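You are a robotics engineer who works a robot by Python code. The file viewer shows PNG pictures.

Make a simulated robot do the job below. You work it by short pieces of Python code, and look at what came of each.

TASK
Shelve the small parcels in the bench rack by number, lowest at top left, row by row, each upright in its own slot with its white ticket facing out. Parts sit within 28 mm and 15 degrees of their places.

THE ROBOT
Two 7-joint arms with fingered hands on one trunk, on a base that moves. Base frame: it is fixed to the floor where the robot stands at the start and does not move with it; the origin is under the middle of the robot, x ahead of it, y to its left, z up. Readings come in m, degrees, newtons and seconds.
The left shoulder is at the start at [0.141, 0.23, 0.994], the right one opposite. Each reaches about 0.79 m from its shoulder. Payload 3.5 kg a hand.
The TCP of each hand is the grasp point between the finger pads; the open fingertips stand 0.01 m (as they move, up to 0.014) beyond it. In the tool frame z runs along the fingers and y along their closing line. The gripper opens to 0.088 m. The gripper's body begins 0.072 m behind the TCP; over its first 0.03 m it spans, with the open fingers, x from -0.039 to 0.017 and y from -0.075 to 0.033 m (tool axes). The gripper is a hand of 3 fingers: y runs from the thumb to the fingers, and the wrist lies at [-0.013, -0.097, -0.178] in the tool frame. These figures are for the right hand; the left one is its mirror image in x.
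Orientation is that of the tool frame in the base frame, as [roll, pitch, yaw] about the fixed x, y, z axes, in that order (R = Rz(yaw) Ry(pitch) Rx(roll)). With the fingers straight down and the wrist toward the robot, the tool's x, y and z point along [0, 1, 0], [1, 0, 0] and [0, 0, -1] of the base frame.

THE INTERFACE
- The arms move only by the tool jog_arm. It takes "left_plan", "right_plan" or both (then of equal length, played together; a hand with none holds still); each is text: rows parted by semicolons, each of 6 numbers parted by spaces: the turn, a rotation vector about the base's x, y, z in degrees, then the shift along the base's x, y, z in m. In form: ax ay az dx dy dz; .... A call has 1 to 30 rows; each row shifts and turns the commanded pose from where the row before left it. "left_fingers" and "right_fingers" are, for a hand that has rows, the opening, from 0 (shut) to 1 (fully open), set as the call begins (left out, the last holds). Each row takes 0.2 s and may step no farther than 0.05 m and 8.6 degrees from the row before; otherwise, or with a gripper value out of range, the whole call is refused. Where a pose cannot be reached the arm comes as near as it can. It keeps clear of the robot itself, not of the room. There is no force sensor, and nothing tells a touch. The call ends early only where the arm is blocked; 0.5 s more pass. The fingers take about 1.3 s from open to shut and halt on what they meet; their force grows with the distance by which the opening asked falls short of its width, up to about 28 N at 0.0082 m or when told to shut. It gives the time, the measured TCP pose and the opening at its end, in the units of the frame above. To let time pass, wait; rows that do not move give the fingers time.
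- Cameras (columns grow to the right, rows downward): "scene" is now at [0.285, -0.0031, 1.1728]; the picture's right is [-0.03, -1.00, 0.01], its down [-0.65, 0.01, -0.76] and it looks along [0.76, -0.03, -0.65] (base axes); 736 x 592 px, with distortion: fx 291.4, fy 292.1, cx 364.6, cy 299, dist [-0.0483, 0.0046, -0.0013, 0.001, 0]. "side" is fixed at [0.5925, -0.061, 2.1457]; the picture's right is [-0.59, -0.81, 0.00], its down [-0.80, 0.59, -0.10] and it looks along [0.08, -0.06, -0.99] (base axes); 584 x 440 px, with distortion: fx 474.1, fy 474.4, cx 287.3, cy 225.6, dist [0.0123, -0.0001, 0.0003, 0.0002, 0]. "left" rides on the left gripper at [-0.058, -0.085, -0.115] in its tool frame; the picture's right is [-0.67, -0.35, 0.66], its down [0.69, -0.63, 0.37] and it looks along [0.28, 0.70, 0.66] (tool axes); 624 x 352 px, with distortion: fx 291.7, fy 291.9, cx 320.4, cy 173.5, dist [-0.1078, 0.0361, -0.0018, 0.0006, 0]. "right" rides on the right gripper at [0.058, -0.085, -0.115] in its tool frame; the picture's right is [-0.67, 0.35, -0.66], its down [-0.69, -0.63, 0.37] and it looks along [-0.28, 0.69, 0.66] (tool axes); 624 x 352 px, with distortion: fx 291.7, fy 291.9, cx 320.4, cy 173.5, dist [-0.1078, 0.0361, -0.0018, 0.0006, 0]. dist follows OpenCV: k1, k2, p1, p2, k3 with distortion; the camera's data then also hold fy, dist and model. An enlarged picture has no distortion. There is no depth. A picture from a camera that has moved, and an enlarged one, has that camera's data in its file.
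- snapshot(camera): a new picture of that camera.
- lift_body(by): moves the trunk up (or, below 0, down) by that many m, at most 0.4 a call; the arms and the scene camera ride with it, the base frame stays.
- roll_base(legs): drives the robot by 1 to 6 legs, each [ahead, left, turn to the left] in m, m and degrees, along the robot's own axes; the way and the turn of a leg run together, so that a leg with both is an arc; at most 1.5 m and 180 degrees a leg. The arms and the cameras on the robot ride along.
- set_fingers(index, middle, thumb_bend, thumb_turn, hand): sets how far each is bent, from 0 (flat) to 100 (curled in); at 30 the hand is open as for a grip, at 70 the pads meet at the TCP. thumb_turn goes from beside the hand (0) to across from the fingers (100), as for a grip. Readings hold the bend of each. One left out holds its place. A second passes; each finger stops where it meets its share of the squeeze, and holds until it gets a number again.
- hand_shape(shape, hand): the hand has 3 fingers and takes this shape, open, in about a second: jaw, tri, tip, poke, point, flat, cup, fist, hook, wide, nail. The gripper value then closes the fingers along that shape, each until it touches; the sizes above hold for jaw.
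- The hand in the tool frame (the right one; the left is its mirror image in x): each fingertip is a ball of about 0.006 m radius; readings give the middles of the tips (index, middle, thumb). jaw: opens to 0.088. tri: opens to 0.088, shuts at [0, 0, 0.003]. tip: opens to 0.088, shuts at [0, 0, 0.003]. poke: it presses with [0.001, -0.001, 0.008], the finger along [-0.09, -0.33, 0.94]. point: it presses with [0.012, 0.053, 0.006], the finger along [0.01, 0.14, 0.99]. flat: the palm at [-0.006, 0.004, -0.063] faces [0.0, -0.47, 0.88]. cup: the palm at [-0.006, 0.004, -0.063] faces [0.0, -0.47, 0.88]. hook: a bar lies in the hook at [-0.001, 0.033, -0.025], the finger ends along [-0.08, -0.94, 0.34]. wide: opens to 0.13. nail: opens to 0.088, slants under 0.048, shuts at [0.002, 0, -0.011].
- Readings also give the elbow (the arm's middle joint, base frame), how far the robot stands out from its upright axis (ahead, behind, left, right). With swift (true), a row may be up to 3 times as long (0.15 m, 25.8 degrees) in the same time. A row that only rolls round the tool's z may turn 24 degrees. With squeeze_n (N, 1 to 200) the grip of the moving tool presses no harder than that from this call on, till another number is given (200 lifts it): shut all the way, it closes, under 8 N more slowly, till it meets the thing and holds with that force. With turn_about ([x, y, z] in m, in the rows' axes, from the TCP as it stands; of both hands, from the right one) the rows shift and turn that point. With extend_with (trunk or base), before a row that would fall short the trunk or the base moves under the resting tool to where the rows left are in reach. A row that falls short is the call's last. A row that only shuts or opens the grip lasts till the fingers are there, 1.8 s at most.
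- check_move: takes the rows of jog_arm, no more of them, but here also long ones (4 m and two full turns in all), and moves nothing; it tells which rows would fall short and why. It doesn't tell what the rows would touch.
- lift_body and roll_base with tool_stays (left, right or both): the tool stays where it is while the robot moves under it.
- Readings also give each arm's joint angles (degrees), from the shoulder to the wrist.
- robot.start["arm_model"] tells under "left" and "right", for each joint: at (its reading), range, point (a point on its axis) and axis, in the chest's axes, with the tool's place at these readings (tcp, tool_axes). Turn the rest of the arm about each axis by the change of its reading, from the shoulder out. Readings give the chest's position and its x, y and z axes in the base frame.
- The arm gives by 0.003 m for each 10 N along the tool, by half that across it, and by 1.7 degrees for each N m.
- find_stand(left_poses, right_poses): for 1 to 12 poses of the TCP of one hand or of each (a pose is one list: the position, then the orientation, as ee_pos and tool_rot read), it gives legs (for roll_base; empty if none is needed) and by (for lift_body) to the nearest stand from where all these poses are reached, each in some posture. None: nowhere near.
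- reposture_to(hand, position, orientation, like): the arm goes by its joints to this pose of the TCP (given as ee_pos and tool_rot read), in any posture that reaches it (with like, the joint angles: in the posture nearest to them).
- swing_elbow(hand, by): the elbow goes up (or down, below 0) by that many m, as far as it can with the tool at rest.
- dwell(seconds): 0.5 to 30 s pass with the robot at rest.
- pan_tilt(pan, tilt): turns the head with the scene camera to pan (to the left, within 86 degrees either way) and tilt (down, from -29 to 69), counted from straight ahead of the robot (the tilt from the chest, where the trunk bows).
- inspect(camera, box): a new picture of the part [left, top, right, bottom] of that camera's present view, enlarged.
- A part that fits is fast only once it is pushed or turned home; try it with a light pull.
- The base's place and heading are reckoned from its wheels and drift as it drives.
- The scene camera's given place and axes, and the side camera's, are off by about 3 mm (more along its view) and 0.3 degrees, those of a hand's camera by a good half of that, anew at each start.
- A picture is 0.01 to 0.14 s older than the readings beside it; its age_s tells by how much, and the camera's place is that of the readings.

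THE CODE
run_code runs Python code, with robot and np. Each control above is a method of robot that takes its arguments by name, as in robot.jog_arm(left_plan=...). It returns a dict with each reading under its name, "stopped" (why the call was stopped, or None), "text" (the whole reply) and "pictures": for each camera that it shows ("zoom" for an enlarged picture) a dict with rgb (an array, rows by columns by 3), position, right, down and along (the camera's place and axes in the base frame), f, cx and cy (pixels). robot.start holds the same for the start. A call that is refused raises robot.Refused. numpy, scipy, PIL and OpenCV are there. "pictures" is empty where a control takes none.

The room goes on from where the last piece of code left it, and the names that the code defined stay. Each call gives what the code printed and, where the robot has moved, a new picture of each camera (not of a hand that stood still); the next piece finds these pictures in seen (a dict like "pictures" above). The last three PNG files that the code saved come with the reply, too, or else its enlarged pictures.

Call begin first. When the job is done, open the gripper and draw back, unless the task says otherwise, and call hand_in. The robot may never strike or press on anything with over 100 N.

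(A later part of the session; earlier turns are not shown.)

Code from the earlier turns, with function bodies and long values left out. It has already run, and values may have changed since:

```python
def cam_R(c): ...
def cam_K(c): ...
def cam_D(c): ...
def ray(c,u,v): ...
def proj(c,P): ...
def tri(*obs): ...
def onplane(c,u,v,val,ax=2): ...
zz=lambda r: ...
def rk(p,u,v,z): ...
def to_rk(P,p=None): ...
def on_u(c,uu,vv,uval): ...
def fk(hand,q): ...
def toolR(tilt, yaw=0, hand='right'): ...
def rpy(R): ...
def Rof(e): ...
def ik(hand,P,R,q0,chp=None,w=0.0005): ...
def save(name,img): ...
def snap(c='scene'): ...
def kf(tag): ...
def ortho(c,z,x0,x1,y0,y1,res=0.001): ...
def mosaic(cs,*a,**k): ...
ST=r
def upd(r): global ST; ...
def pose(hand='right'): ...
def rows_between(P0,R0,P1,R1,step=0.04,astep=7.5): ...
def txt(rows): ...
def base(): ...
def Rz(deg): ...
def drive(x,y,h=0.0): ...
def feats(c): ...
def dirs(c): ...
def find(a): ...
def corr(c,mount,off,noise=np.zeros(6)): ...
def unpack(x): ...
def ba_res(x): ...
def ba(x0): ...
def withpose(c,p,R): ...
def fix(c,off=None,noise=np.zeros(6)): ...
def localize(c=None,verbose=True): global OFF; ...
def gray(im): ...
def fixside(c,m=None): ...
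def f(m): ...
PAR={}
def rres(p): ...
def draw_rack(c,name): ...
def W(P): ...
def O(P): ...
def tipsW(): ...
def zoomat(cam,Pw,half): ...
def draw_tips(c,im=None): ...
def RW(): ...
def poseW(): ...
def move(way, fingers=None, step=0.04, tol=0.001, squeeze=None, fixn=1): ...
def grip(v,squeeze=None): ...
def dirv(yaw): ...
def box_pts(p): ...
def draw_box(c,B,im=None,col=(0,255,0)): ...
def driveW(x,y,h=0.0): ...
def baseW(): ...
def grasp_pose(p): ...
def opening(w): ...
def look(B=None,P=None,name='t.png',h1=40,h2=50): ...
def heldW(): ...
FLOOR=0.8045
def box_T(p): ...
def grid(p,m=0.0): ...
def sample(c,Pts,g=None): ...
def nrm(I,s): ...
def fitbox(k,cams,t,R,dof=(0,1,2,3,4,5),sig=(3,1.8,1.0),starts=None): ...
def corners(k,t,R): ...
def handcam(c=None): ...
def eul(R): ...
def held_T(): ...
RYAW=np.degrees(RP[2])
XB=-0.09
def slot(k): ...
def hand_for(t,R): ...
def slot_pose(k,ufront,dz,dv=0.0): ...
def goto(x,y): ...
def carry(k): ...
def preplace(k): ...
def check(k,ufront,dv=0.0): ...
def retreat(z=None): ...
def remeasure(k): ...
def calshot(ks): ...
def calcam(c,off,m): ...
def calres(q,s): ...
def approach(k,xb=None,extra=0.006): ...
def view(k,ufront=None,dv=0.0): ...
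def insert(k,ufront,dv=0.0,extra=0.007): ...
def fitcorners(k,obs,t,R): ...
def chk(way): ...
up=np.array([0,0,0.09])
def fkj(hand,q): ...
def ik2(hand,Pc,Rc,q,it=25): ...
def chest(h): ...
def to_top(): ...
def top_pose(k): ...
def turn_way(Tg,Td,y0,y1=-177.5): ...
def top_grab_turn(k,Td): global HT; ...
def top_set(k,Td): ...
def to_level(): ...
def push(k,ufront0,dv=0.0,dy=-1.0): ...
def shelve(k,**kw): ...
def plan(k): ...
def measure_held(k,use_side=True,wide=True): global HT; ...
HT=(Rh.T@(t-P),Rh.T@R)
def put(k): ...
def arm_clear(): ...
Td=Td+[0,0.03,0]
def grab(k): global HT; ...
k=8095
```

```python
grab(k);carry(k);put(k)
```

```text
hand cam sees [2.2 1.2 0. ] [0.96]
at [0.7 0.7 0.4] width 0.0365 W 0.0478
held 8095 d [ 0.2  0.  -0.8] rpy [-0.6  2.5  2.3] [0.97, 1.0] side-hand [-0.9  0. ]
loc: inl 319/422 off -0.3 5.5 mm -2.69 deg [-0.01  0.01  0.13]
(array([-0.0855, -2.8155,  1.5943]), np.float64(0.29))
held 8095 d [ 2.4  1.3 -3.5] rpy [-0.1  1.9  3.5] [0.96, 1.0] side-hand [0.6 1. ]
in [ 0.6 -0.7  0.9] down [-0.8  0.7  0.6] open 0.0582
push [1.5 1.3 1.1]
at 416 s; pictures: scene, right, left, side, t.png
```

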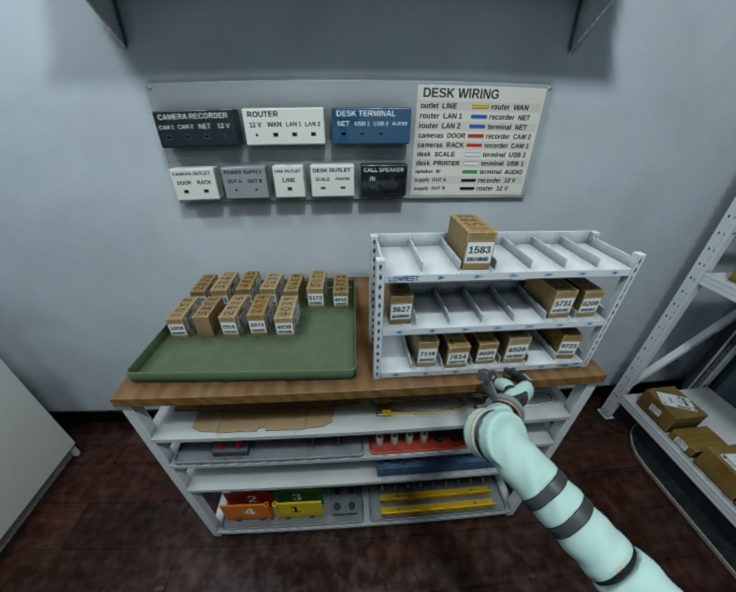

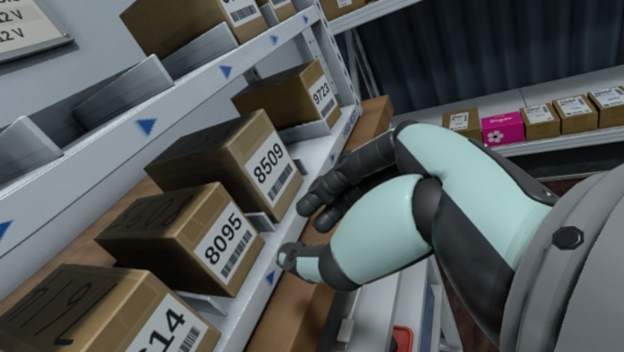

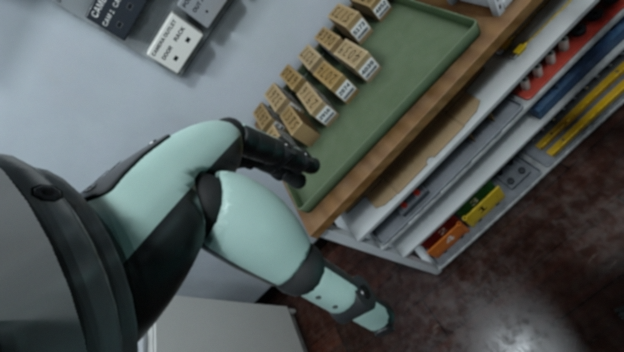

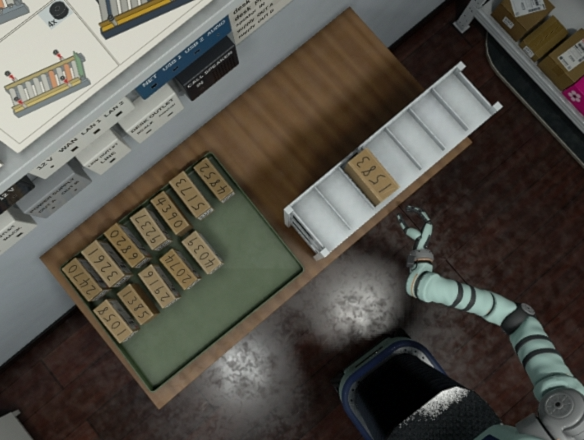

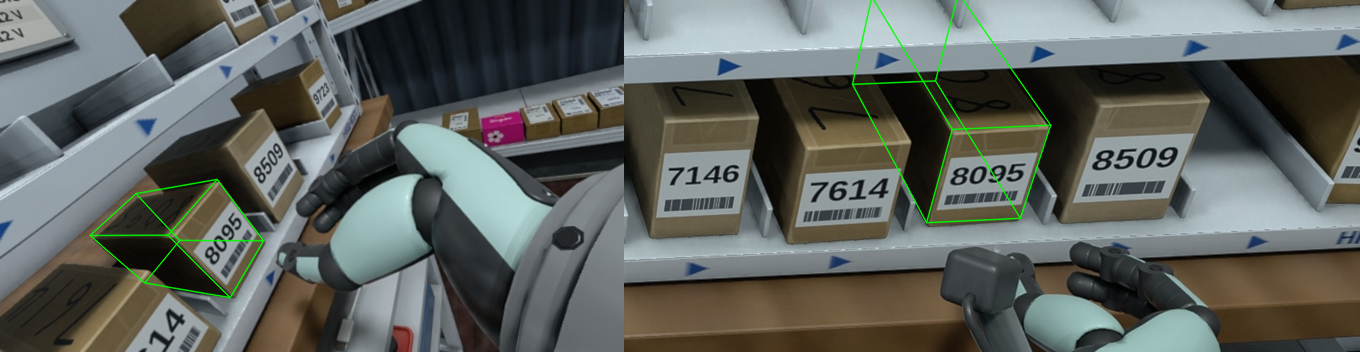

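```python
shelve(4039)
```

```text
tray 4039 [0.1 0.9 0. ] -0.7 [1.0]
loc: inl 253/348 off 0.0 -2.1 mm -2.83 deg [-0.02  0.01 -1.38]
pre (array([ 2.0494, -0.1111,  0.8822]), np.float64(0.39))
hand cam sees [ 2.8 -1.1  0. ] [0.96]
at [-1.8 -0.1 -0.4] width 0.0369 W 0.0481
held 4039 d [ 3.  -1.2 -1.7] rpy [0.3 5.1 3. ] [0.96, 1.0] side-hand [-2. -1.]
loc: inl 351/450 off -0.3 2.9 mm -3.05 deg [ 0.03  0.01 -0.01]
(array([-0.6933,  0.4273,  1.7674]), np.float64(0.36))
held 4039 d [ 1.5  0.2 -3.6] rpy [-0.5  2.5  3.8] [0.95, 1.0] side-hand [ 1.5 -0. ]
in [ 0.4  0.3 -0.4] down [-1.4 -0.8 -0.7] open 0.057
push [ 0.6 -0.5 -1.2]
[42.2, 27.9, -14.6, 114.7, 115.2, 113.8, -90.0] [0.1907, -0.3308, 0.8682] 1.0921
at 448 s; pictures: scene, right, left, side, t.png
```

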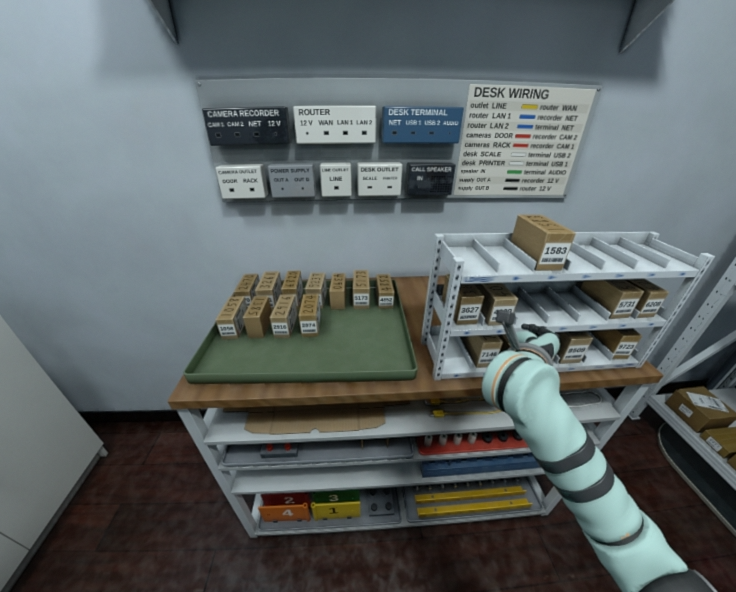

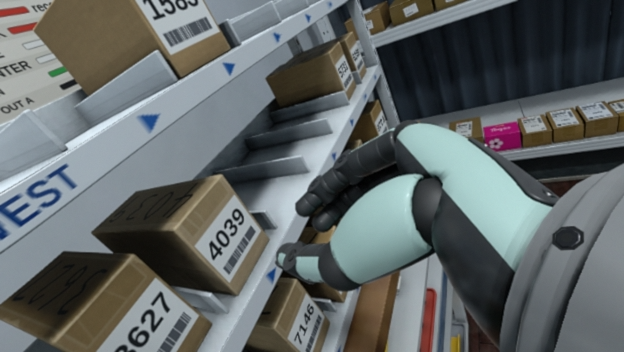

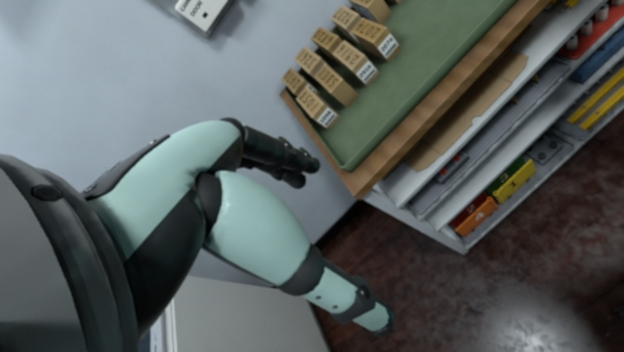

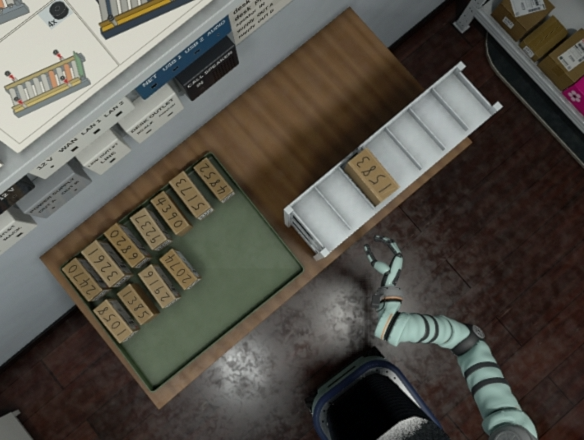

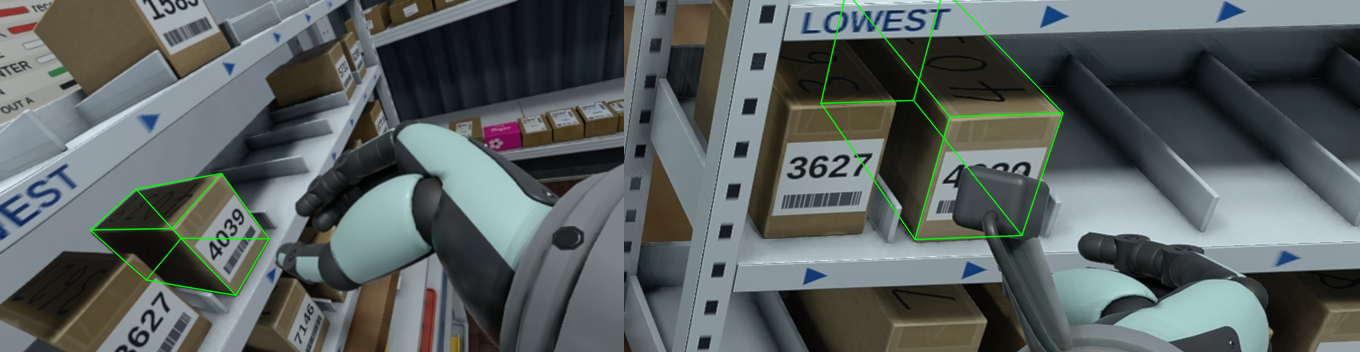

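```python
shelve(2074)
```

```text
tray 2074 [-0.2 -0.1  0. ] -0.0 [1.0]
loc: inl 239/310 off 4.1 -0.9 mm -3.14 deg [-0.01  0.06 -0.71]
pre (array([ 0.6278, -0.6847,  0.7822]), np.float64(0.52))
hand cam sees [3.6 0.2 0. ] [0.94]
at [-0.5  0.1 -2.5] width 0.033 W 0.044
held 2074 d [ 1.1 -2.5 -0.6] rpy [-0.5  2.3  5.2] [0.96, 1.0] side-hand [-2.3 -0.5]
loc: inl 317/425 off -0.2 4.3 mm -3.32 deg [0.01 0.01 0.12]
(array([-1.7907, -2.2174, -2.5759]), np.float64(0.34))
held 2074 d [3.5 2.1 0.9] rpy [0.8 1.4 2.8] [0.94, 0.99] side-hand [ 1.8 -0.6]
in [-0.2  1.6 -0.3] down [ 0.1 -0.3  0.5] open 0.054
push [-0.4  0.4 -0.3]
[59.0, 16.7, 0.9, 112.2, 107.8, 120.2, -117.8] [0.2583, -0.3928, 0.9085] 1.0907
at 481 s; pictures: scene, right, left, side, t.png
```

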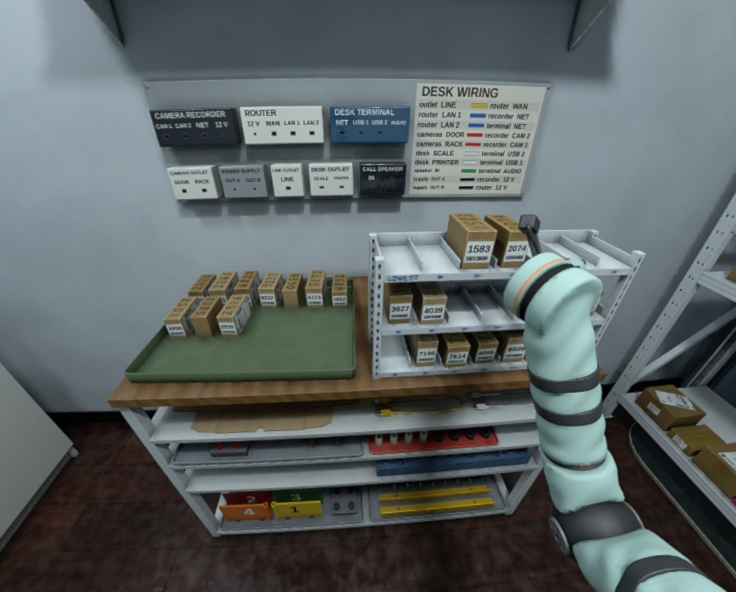

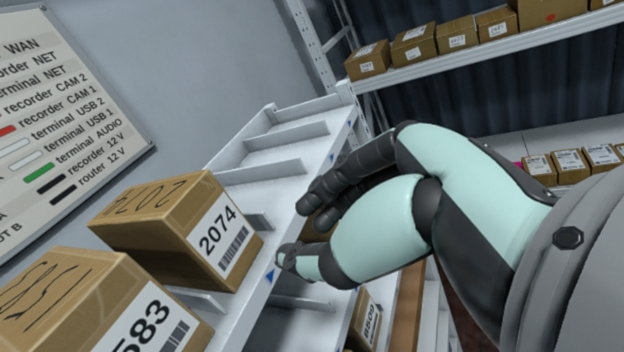

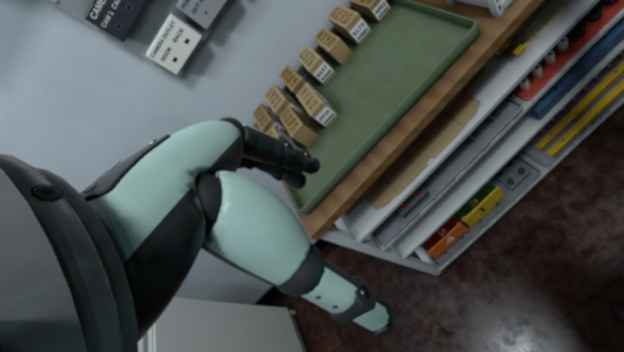

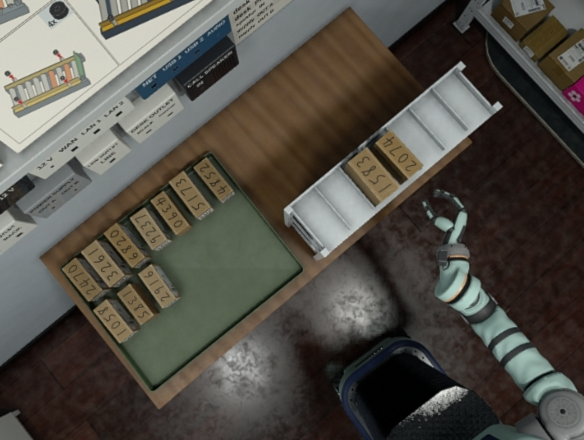

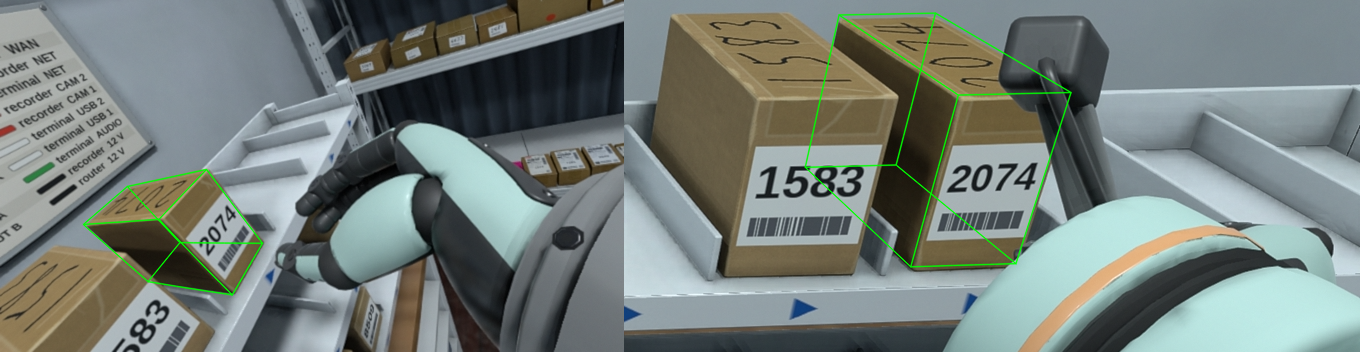

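```python
def grab(k):
    global HT
    Gp,Rg=grasp_pose(PAR[k]);t,R=box_T(PAR[k])
    tt,RR,sc=fitbox(k,[handcam()],t,R,dof=(0,1,2,5));print('hand cam sees',((tt-t)*1e3).round(1),sc)
    assert sc[0]>0.8 and np.linalg.norm(tt-t)<0.0065 and abs(tt[1]-t[1])<0.004
    e=move((Gp+(tt-t)*[0.7,0.7,0.3],Rg),step=0.015,fixn=0)
    grip(0,squeeze=28);upd(robot.dwell(seconds=0.8));w=ST['right_width'];print('at',e[0].round(1),'width',w,'W',round(PAR[k]['W'],4))
    assert abs(w-PAR[k]['W']+0.009)<0.008
    P,Rh=poseW();HT=(Rh.T@(t-P),Rh.T@R)
    move((P+[0,0,0.055],Rh),step=0.014,fixn=0)
    cams,sc=measure_held(k);assert sc>0.7
    assert abs(eul(held_T()[1])[1])<12
shelve(2916)
```

```text
tray 2916 [-0.1 -0.1  0. ] -0.1 [1.0]
loc: inl 205/257 off 1.9 -2.7 mm -3.53 deg [-0.01  0.08 -0.42]
pre (array([-1.5047,  1.9597, -0.0178]), np.float64(0.21))
hand cam sees [ 3.4 -0.2 -0.5] [0.94]
at [ 0.1 -1.8 -0.1] width 0.0292 W 0.044
held 2916 d [ 3.3  1.9 -1.5] rpy [ 1.6  3.9 -0.9] [0.96, 1.0] side-hand [-2.2 -1.1]
loc: inl 301/397 off 3.3 6.0 mm -3.88 deg [0.   0.01 0.18]
(array([-1.2083, -2.8746, -0.8495]), np.float64(0.1))
held 2916 d [ 5.7  0.4 -5.9] rpy [3.8 9.8 3.1] [0.88, 0.99] side-hand [-0.2 -0.6]
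(array([ 1.2226,  0.8183, -0.7848]), np.float64(0.39))
held 2916 d [-0.9  0.1  1.2] rpy [-1.1  1.4  3.9] [0.9, 0.99] side-hand [0.8 1.4]
in [ 0.2  0.9 -0.1] down [0.4 0.5 0.2] open 0.0526
[57.1, 18.5, 0.3, 106.1, 118.4, 96.7, -98.3] [0.27, -0.5459, 0.9018] 1.0909
at 512 s; pictures: scene, right, left, side, t.png
```

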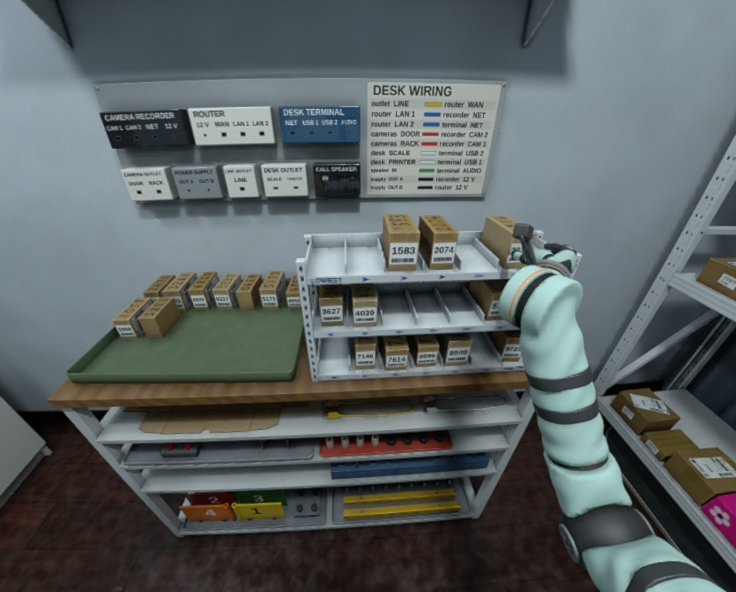

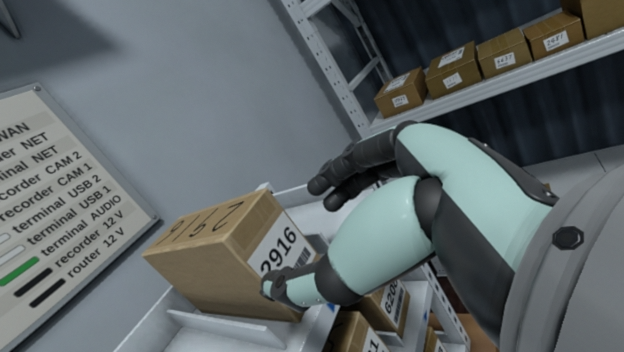

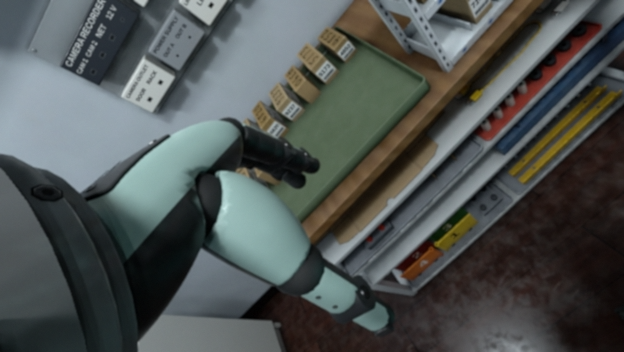

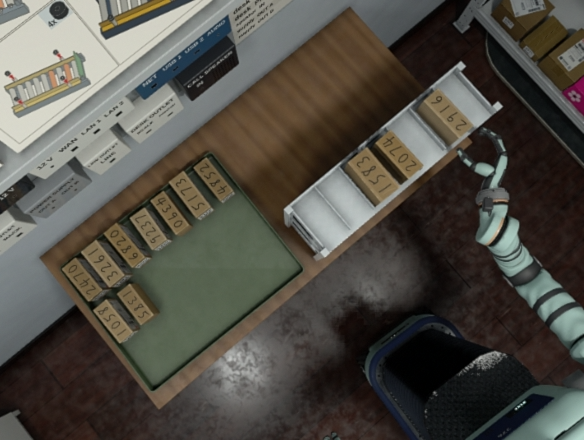

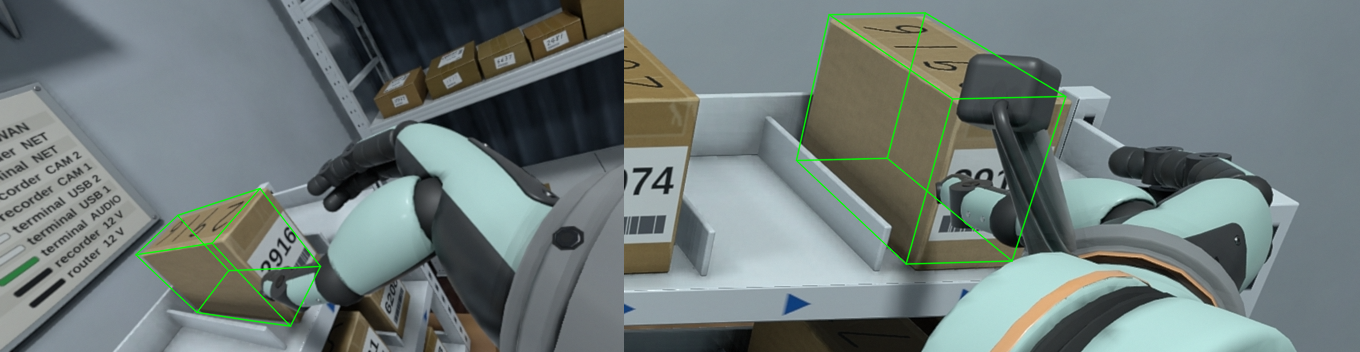

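```python
TILT=29
def Gk(p): return min(0.034,p['L']/2-0.026)
def grasp_pose(p):
    d=dirv(p['yaw']); Gp=np.r_[p['c'],0]-d*(p['L']/2-Gk(p)); Gp[2]=min(FLOOR+0.045,p['top']-0.018)
    return Gp,toolR(TILT,p['yaw'])
def plan(k):
    row,i=slot(k);g=Gk(PAR[k])
    if i==0: return -0.015-g,0.004
    if i==6: return -0.017-g,-0.002
    return -0.014-g,0.0
def approach(k,extra=0.007,zel=0.93):
    remeasure(k);Gp,Rg=grasp_pose(PAR[k]);far=Gp[0]>0.8
    if far and ST['right_elbow'][2]<zel-0.01: upd(robot.swing_elbow(hand='right',by=float(zel-ST['right_elbow'][2])))
    goto(min(0.19,max(XB,Gp[0]-0.70)),min(0.5,max(0.33 if far else 0,Gp[1]+0.26)))
    P,R=poseW();A=Gp-Rg[:,2]*0.10+[0,0,0.02]
    move([(np.array([min(P[0],A[0]),A[1],max(P[2],A[2])]),Rg),(A,Rg)],fingers=opening(PAR[k]['W']+extra),fixn=0)
    print(arm_clear(),ST['right_elbow'])
def approach2(k):
    Gp,Rg=grasp_pose(PAR[k])
    print('pre',move((Gp-Rg[:,2]*0.055,Rg),step=0.02),arm_clear(),ST['right_elbow'])
def carry(k):
    P,R=poseW();b=baseW();Ph,Rh=hand_for(*slot_pose(k,0,0.015))
    P1=P-dirv(2.5)*0.15;P2=np.array([b[0]+0.52,max(P1[1],0.03),P[2]]);P3=np.array([P2[0],P2[1],max(Ph[2],P[2])])
    move([(P1,R,0.03),(P2,R,0.03),(P3,Rh,0.035)],fixn=0)
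    goto(XB,Ph[1]+0.28)
k=4852;retreat(z=0.97);approach(k)
```

```text
tray 4852 [-0.1  0.   0. ] -0.0 [1.0]
loc: inl 181/252 off 1.7 -6.4 mm -4.10 deg [-0.03 -0.01  0.43]
rack dist: upper 0.176 fore 0.129; forearm axis over tray rim 0.101 [0.4096, -0.0587, 0.8888]
at 523 s; pictures: scene, right, left, side, 652_zoom.png
```

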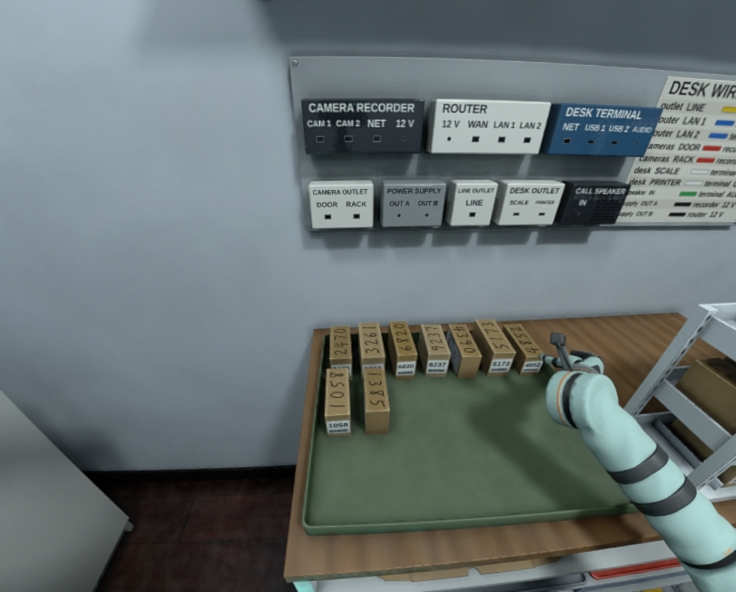

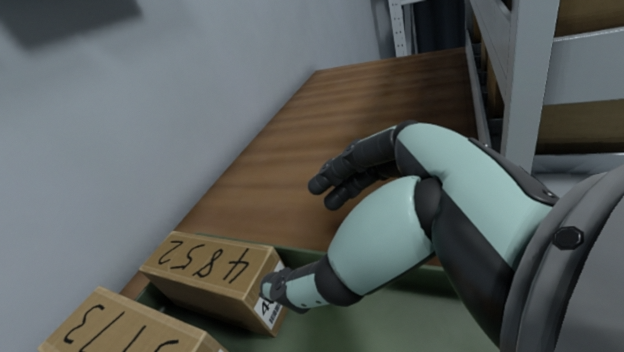

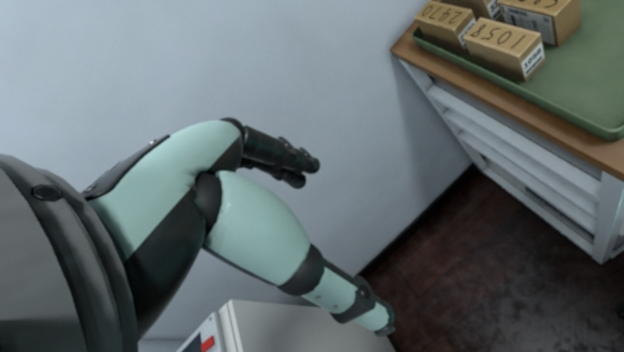

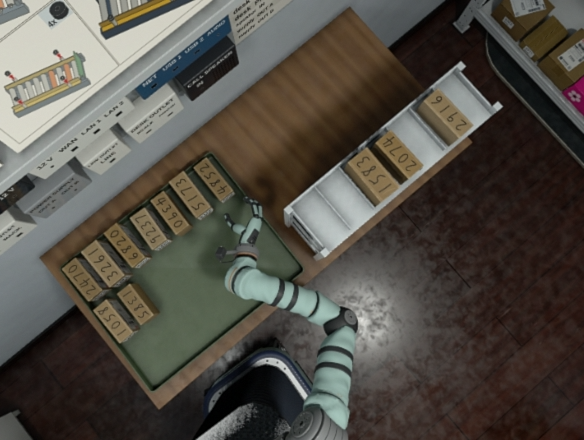

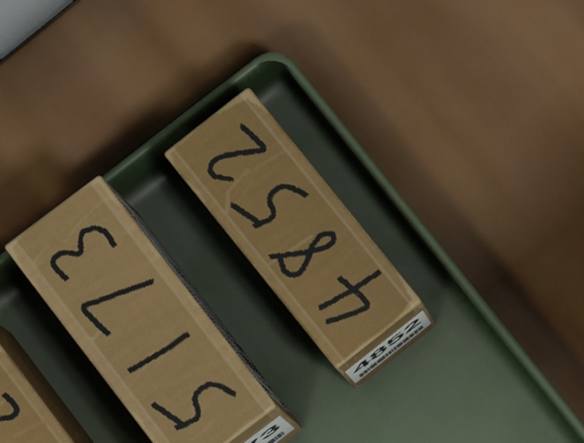

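```python
def grasp_pose(p):
    d=dirv(p['yaw']); Gp=np.r_[p['c'],0]-d*(p['L']/2-Gk(p)); Gp[2]=FLOOR+(0.044 if p['top']<0.865 else 0.045)
    return Gp,toolR(TILT,p['yaw'])
approach2(k);grab(k);print(arm_clear());carry(k);put(k);print(ST['right_joint angles'],ST['right_elbow'])
```

```text
pre (array([-0.1245,  0.5936, -1.4645]), np.float64(0.5)) rack dist: upper 0.168 fore 0.129; forearm axis over tray rim 0.073 [0.4247, -0.0373, 0.8771]
hand cam sees [-1.1  0.1  0.9] [0.98]
at [ 0.6 -0.7  0.9] width 0.034 W 0.0458
held 4852 d [ 1.  -2.  -2.6] rpy [0.2 1.6 2.7] [0.96, 0.98] side-hand [-0.8 -1. ]
rack dist: upper 0.141 fore 0.125; forearm axis over tray rim 0.085
loc: inl 341/447 off 1.9 1.8 mm -4.38 deg [-0.01  0.    0.12]
(array([-0.9173, -0.1986, -0.1521]), np.float64(0.18))
held 4852 d [0.  2.4 0.7] rpy [-0.   2.1  4. ] [0.97, 0.99] side-hand [0.4 0.4]
in [ 0.9 -0.2  0.9] down [ 0.1  0.6 -0.1] open 0.0549
push [-0.2 -0.1 -1. ]
[44.1, 30.1, -15.6, 111.6, 118.2, 112.3, -87.2] [0.2044, -0.468, 0.875]
at 549 s; pictures: scene, right, left, side, t.png
```

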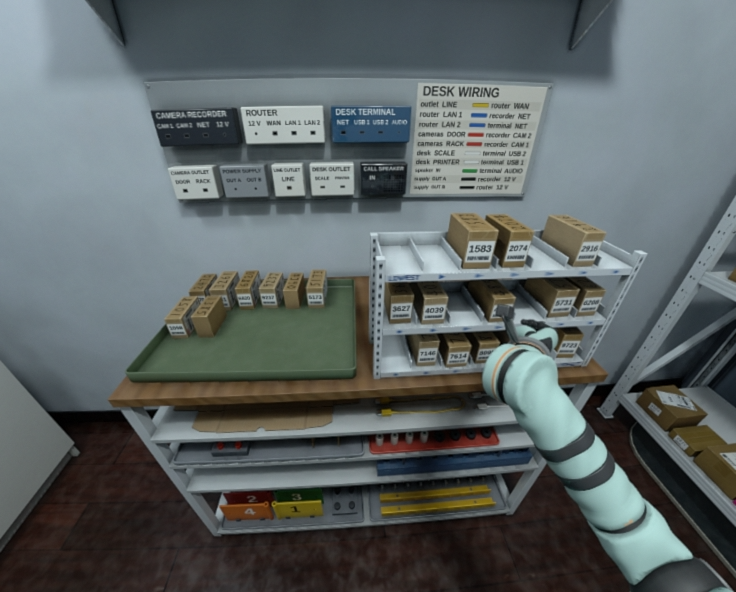

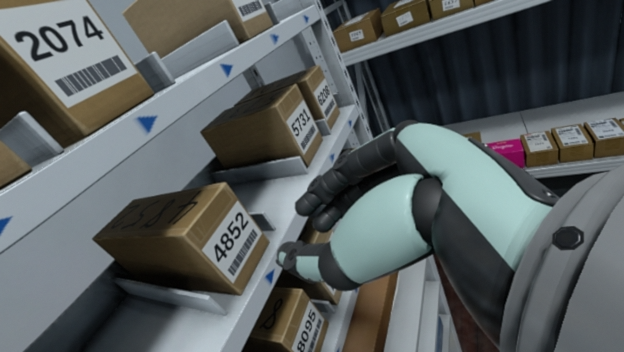

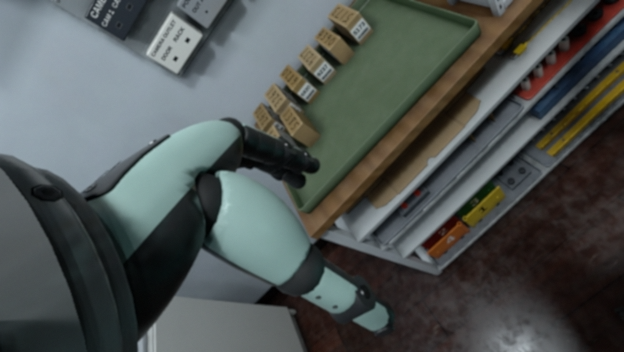

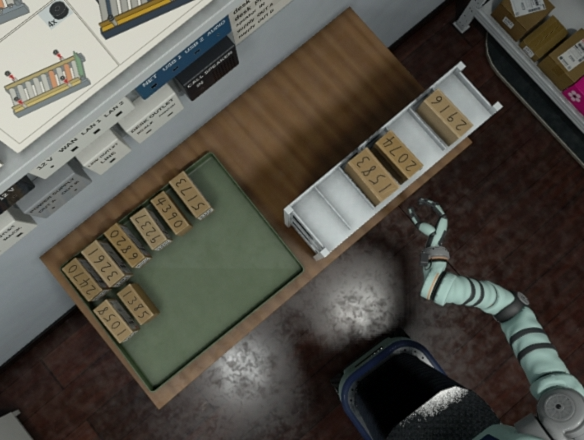

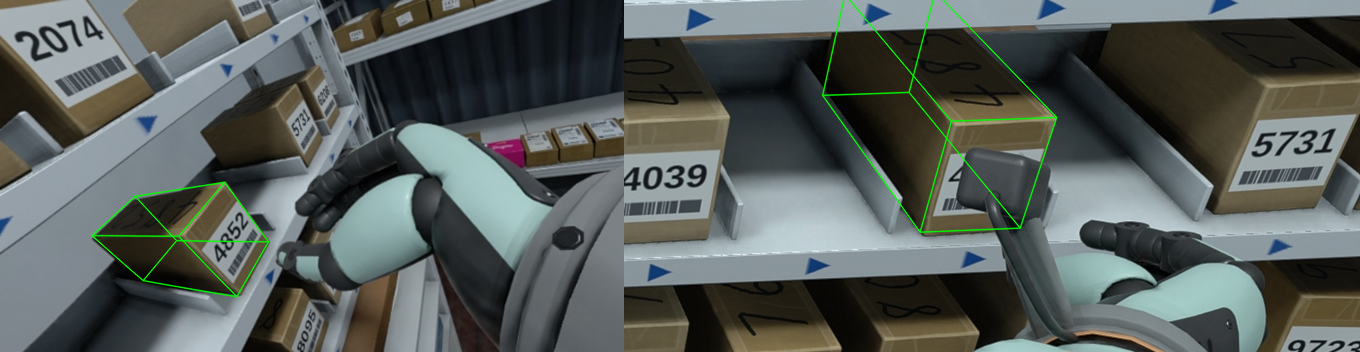

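```python
def insert(k,ufront,dv=0.0,extra=0.007):
    p=PAR[k]
    e=move([hand_for(*slot_pose(k,-0.028-p['L'],0.015,dv))+(0.02,),hand_for(*slot_pose(k,ufront,0.012,dv))+(0.018,)],tol=0.0015)
    e2=move(hand_for(*slot_pose(k,ufront,0.0,dv)),step=0.005,fixn=0)
    w=grip(opening(p['W']+extra));print('in',e[0].round(1),'down',e2[0].round(1),'open',w)
    P,R=poseW();move((P-dirv(RYAW)*(Gk(p)+0.027),R),step=0.015,fixn=0)
def shelve(k,**kw):
    retreat(z=0.97);approach(k,**kw);approach2(k);grab(k);carry(k);put(k)
    print(ST['right_joint angles'],ST['right_elbow'],ST['chest position'][2])
shelve(5173)
```

```text
tray 5173 [-0.2  0.   0. ] 0.0 [1.0]
loc: inl 170/249 off -0.2 -5.8 mm -4.46 deg [-0.03  0.05 -0.56]
rack dist: upper 0.143 fore 0.138; forearm axis over tray rim 0.093 [0.4539, -0.0377, 0.8956]
pre (array([ 0.369 , -0.7832,  0.7355]), np.float64(0.12)) rack dist: upper 0.152 fore 0.149; forearm axis over tray rim 0.068 [0.4591, -0.0101, 0.8834]
hand cam sees [ 2.1  0.2 -0.1] [0.97]
at [-0.4  0.4 -0.2] width 0.0379 W 0.0495
held 5173 d [ 4.1 -0.3 -2.1] rpy [0.4 5.6 0.4] [0.96, 1.0] side-hand [-2.5 -0.6]
loc: inl 295/407 off 4.8 -2.1 mm -4.78 deg [-0.02 -0.    0.17]
(array([-0.4372,  1.2195,  1.3524]), np.float64(0.21))
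held 5173 d [ 1.8  1.2 -1.5] rpy [-0.7  2.2  4.7] [0.96, 1.0] side-hand [1.3 0.1]
in [-0.   0.3  0.7] down [-1.3 -0.6 -0.3] open 0.0596
push [ 0.5  2.  -0. ]
[46.9, 38.6, -23.6, 112.8, 120.8, 119.0, -81.6] [0.236, -0.5706, 0.9046] 1.0924
at 583 s; pictures: scene, right, left, side, t.png
```

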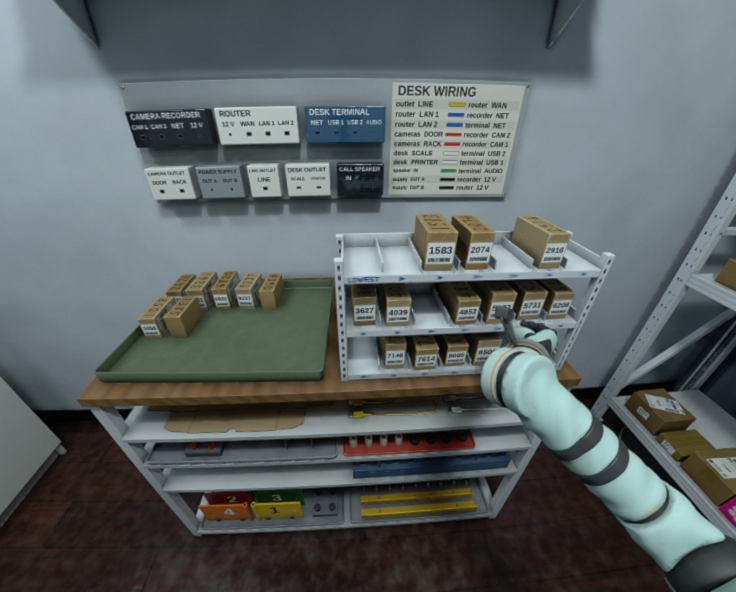

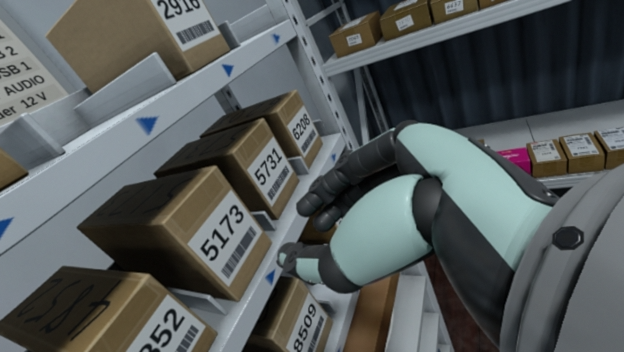

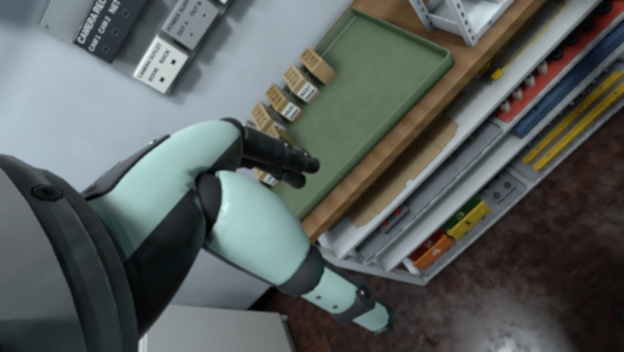

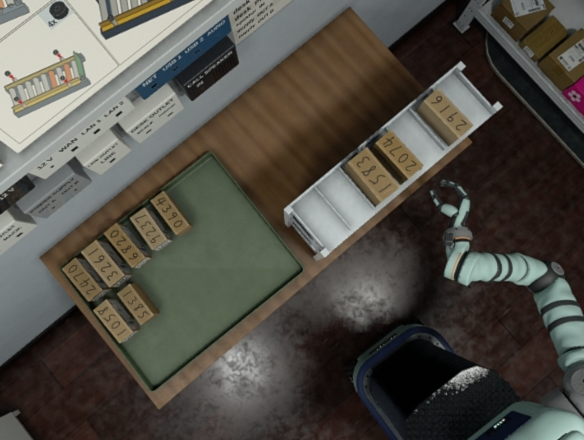

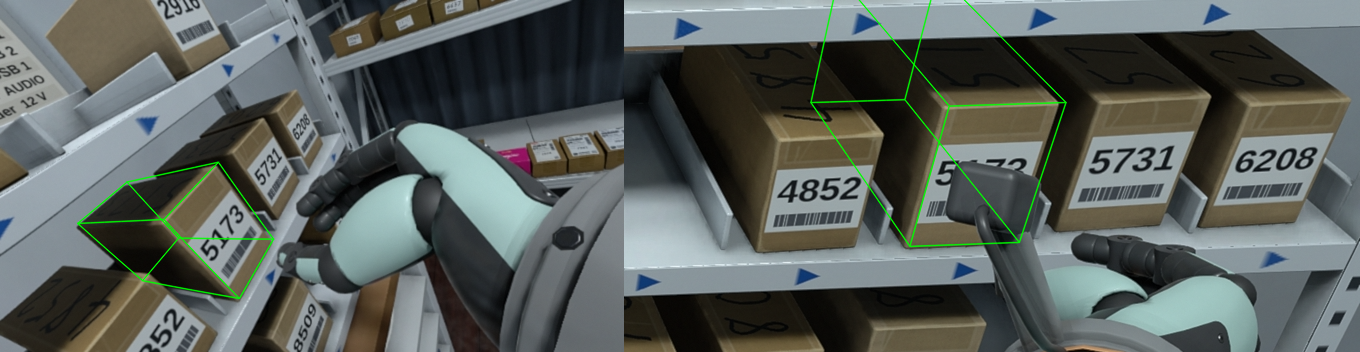

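```python
k=4390;p=PAR[k];retreat(z=0.97);approach(k);approach2(k);grab(k)
def tray_pose(k,x,y,dz): return np.array([x,y,PAR[k]['top0']+dz]),Rz(2.0)
print(move([hand_for(*tray_pose(k,0.79,0.09,0.045))+(0.025,),hand_for(*tray_pose(k,0.73,0.07,0.03))+(0.025,)],fixn=0),arm_clear())
cams,sc=measure_held(k);assert sc>0.75
print(move(hand_for(*tray_pose(k,0.73,0.07,0.012)),step=0.01),move(hand_for(*tray_pose(k,0.73,0.07,0.0)),step=0.005,fixn=0),arm_clear())
t,R=held_T();grip(opening(p['W']+0.012));P,Rh=poseW();move([(P-Rh[:,2]*0.06,Rh,0.015),(P-Rh[:,2]*0.06+[0,0,0.09],Rh,0.03)],fixn=0)
p['c']=t[:2];p['yaw']=2.0;remeasure(k)
```

```text
tray 4390 [-0.1 -0.   0. ] 0.0 [1.0]
loc: inl 157/215 off 1.1 -12.1 mm -4.98 deg [-0.03  0.09 -0.26]
rack dist: upper 0.149 fore 0.149; forearm axis over tray rim 0.093 [0.4752, 0.0161, 0.905]
pre (array([0.2172, 0.7963, 0.9355]), np.float64(0.32)) rack dist: upper 0.168 fore 0.168; forearm axis over tray rim 0.070 [0.4739, 0.0401, 0.8911]
hand cam sees [2.  0.1 0.7] [0.97]
at [-0.7 -1.1 -0.4] width 0.0336 W 0.0438
held 4390 d [ 2.7 -1.7 -1. ] rpy [0.6 2.4 1.3] [0.96, 1.0] side-hand [-0.9 -0.5]
(array([ 0.5461, -0.1296,  0.3798]), np.float64(0.38)) rack dist: upper 0.190 fore 0.188; forearm axis over tray rim 0.103
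held 4390 d [-0.5  0.3  0.2] rpy [-1.1  0.9  2.3] [0.97, 1.0] side-hand [-3.4  1.3]
(array([0.1766, 0.3844, 1.5647]), np.float64(0.3)) (array([-0.5234, -1.3156,  0.7647]), np.float64(0.39)) rack dist: upper 0.200 fore 0.197; forearm axis over tray rim 0.076
Traceback (most recent call last):
  File "code59", line 7, in <module>
    t,R=held_T();grip(opening(p['W']+0.012));P,Rh=poseW();move([(P-Rh[:,2]*0.06,Rh,0.015),(P-Rh[:,2]*0.06+[0,0,0.09],Rh,0.03)],fixn=0)
                                                          ~~~~^^^^^^^^^^^^^^^^^^^^^^^^^^^^^^^^^^^^^^^^^^^^^^^^^^^^^^^^^^^^^^^^^^^^^^^^
  File "code19", line 22, in move
    if e>0.012 or ea>4: raise RuntimeError('far off %s %.1f\n'%(Pm-P,ea)+ST['text'])
                        ^^^^^^^^^^^^^^^^^^^^^^^^^^^^^^^^^^^^^^^^^^^^^^^^^^^^^^^^^^^^
RuntimeError: far off [ 0.0005 -0.0005 -0.057 ] 0.6
clock: 605.1
left_ee_pos: [0.453, 0.7333, 1.1524]
left_tool_rot: [-179.8, 0.3, 95.2]
left_width: 0.0879
left_shape: jaw
left_bend: [30.0, 30.0, 30.0, 97.0]
left_fingertips: [[-0.005, 0.0485, 0.0014], [0.0093, 0.0502, 0.003], [-0.0004, -0.0503, 0.0017]]
left_joint angles: [91.0, 133.5, -34.5, 133.2, 149.1, -93.8, 65.6]
left_elbow: [0.1253, 0.8701, 1.2214]
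right_ee_pos: [0.6395, 0.1373, 0.9078]
right_tool_rot: [179.6, -64.7, 7.2]
right_width: 0.0552
right_shape: jaw
right_bend: [44.0, 44.0, 46.0, 99.0]
right_fingertips: [[0.0046, 0.0338, 0.0024], [-0.0098, 0.0338, 0.0031], [0.0003, -0.0344, 0.0017]]
right_joint angles: [14.3, 26.6, -22.0, 144.1, 94.3, 127.1, -99.7]
right_elbow: [0.3196, 0.0306, 0.8088]
right hand out of reach, approached as far as the arm can: row 6 (row 6: joint 4 at its end (1 is at the shoulder); short by 0.026 m and 0.0 degrees)
right joints allow a turn about the tool's z of: [50.0, -190.0]
trunk travel left (down, up): [-0.171, 0.283]
robot x, y, heading: [0.1636, 0.3763, 4.8]
stands out: [0.468, 0.258, 0.572, 0.432]
chest position: [0.1995, 0.3825, 1.0909]
chest axes: [[0.9736, 0.0845, -0.2122], [-0.0865, 0.9962, -0.0004], [0.2114, 0.0188, 0.9772]]
head pan, tilt: [-0.1, 20.1]
at 605 s; pictures: scene, right, left, side, 727_zoom.png, 741_zoom.png, 745_zoom.png
```

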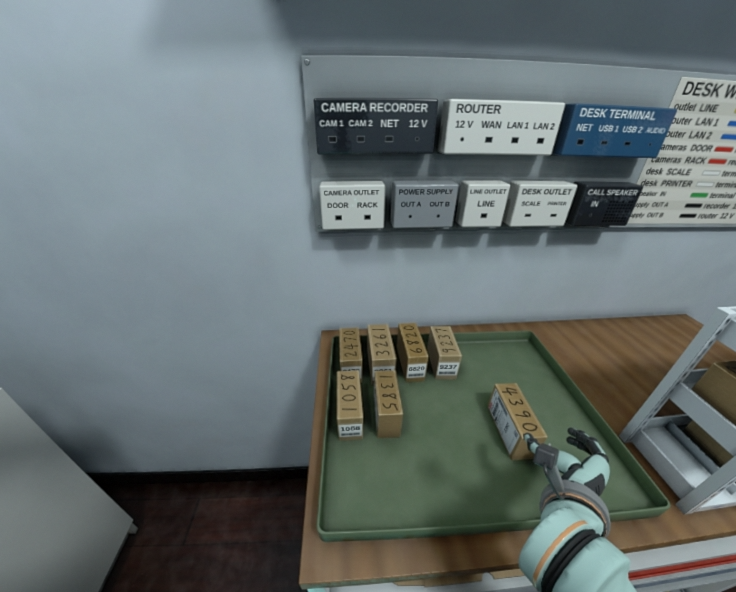

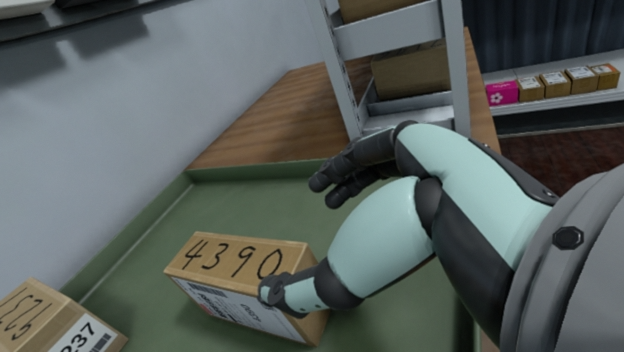

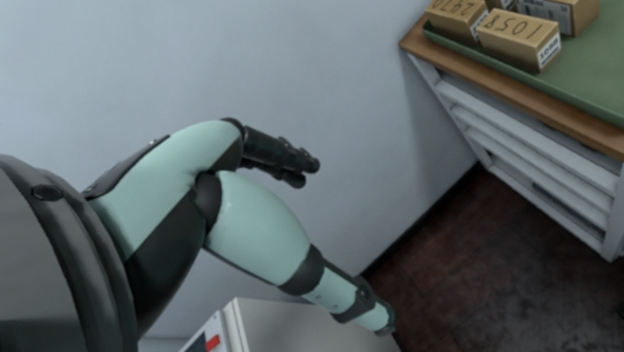

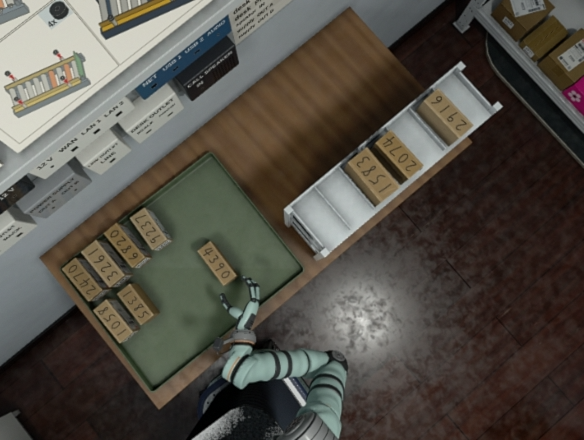

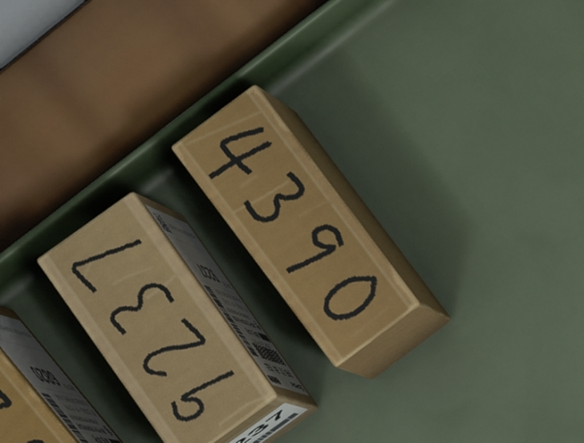

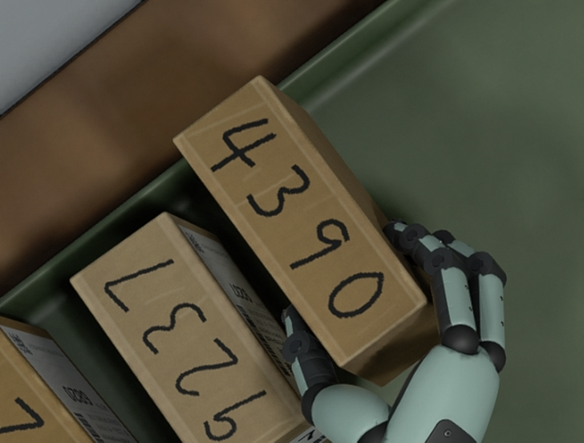

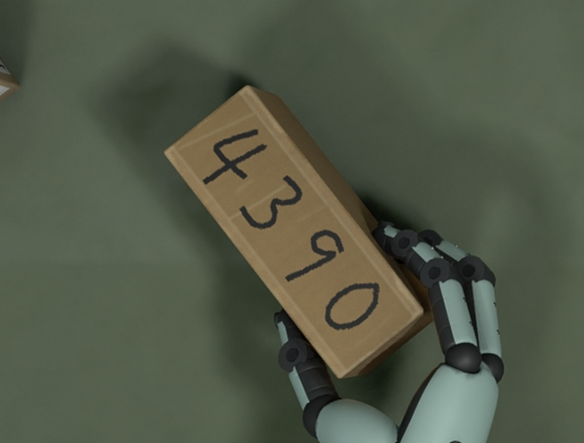

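```python
p['c']=t[:2];p['yaw']=2.0
goto(-0.2,baseW()[1]);b=baseW()
move((np.array([b[0]+0.58,b[1]-0.28,1.0]),toolR(25,2)),fixn=0)
goto(-0.25,0.40);to_top();remeasure(4390);remeasure(1385)
goto(0.19,0.40);print(arm_clear())
k=4390;p=PAR[k];Tg,Rt=top_pose(k);Td=np.array([0.65,0.20,Tg[2]])
print(chk([(Tg+up,Rt),(Tg,Rt),(Tg+up,Rt)]+turn_way(Tg,Td,p['yaw'])+[(Td,toolR(90,-177.5))]))
print(move((Tg+up+[-0.03,0.06,0.02],Rt),fingers=opening(p['W']+0.012),fixn=0),arm_clear(),ST['right_elbow'])
t,R=box_T(p);tt,RR,sc=fitbox(k,[handcam()],t,R,dof=(0,1,5));print((tt-t)*1e3,sc)
```

```text
loc: inl 301/389 off 3.4 -9.8 mm -5.12 deg [-0.   -0.05  0.25]
loc: inl 278/356 off 3.7 -8.2 mm -5.10 deg [-0.06 -0.08  0.38]
loc: inl 286/365 off 4.5 -9.4 mm -5.12 deg [-0.01 -0.    0.48]
[135.1, 51.6, -117.2, 97.5, -116.6, 120.0, -74.8] [0.0659, 0.0953, 1.2788] [0.2492, 0.2212, 0.9998]
tray 4390 [-0.2  2.5  0. ] -0.4 [1.0]
tray 1385 [-0.1  0.1  0. ] 0.0 [1.0]
loc: inl 83/123 off 1.9 -11.9 mm -5.11 deg [-0.02  0.01  0.16]
rack dist: upper 0.294 fore 0.294; forearm axis over tray rim 0.346
every row is in reach
right fingertips at the last pose, as now bent (base frame): [[0.618, 0.303, 0.849], [0.633, 0.305, 0.849], [0.632, 0.235, 0.85]]
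(array([ 0.0675, -0.8181, -0.3324]), np.float64(0.34)) rack dist: upper 0.249 fore 0.249; forearm axis over tray rim 0.309 [0.5017, 0.0867, 1.2589]
[ 1.3491 -3.1249  0.    ] [0.95]
at 621 s; pictures: scene, right, left, side, 761_zoom.png, 763_zoom.png
```

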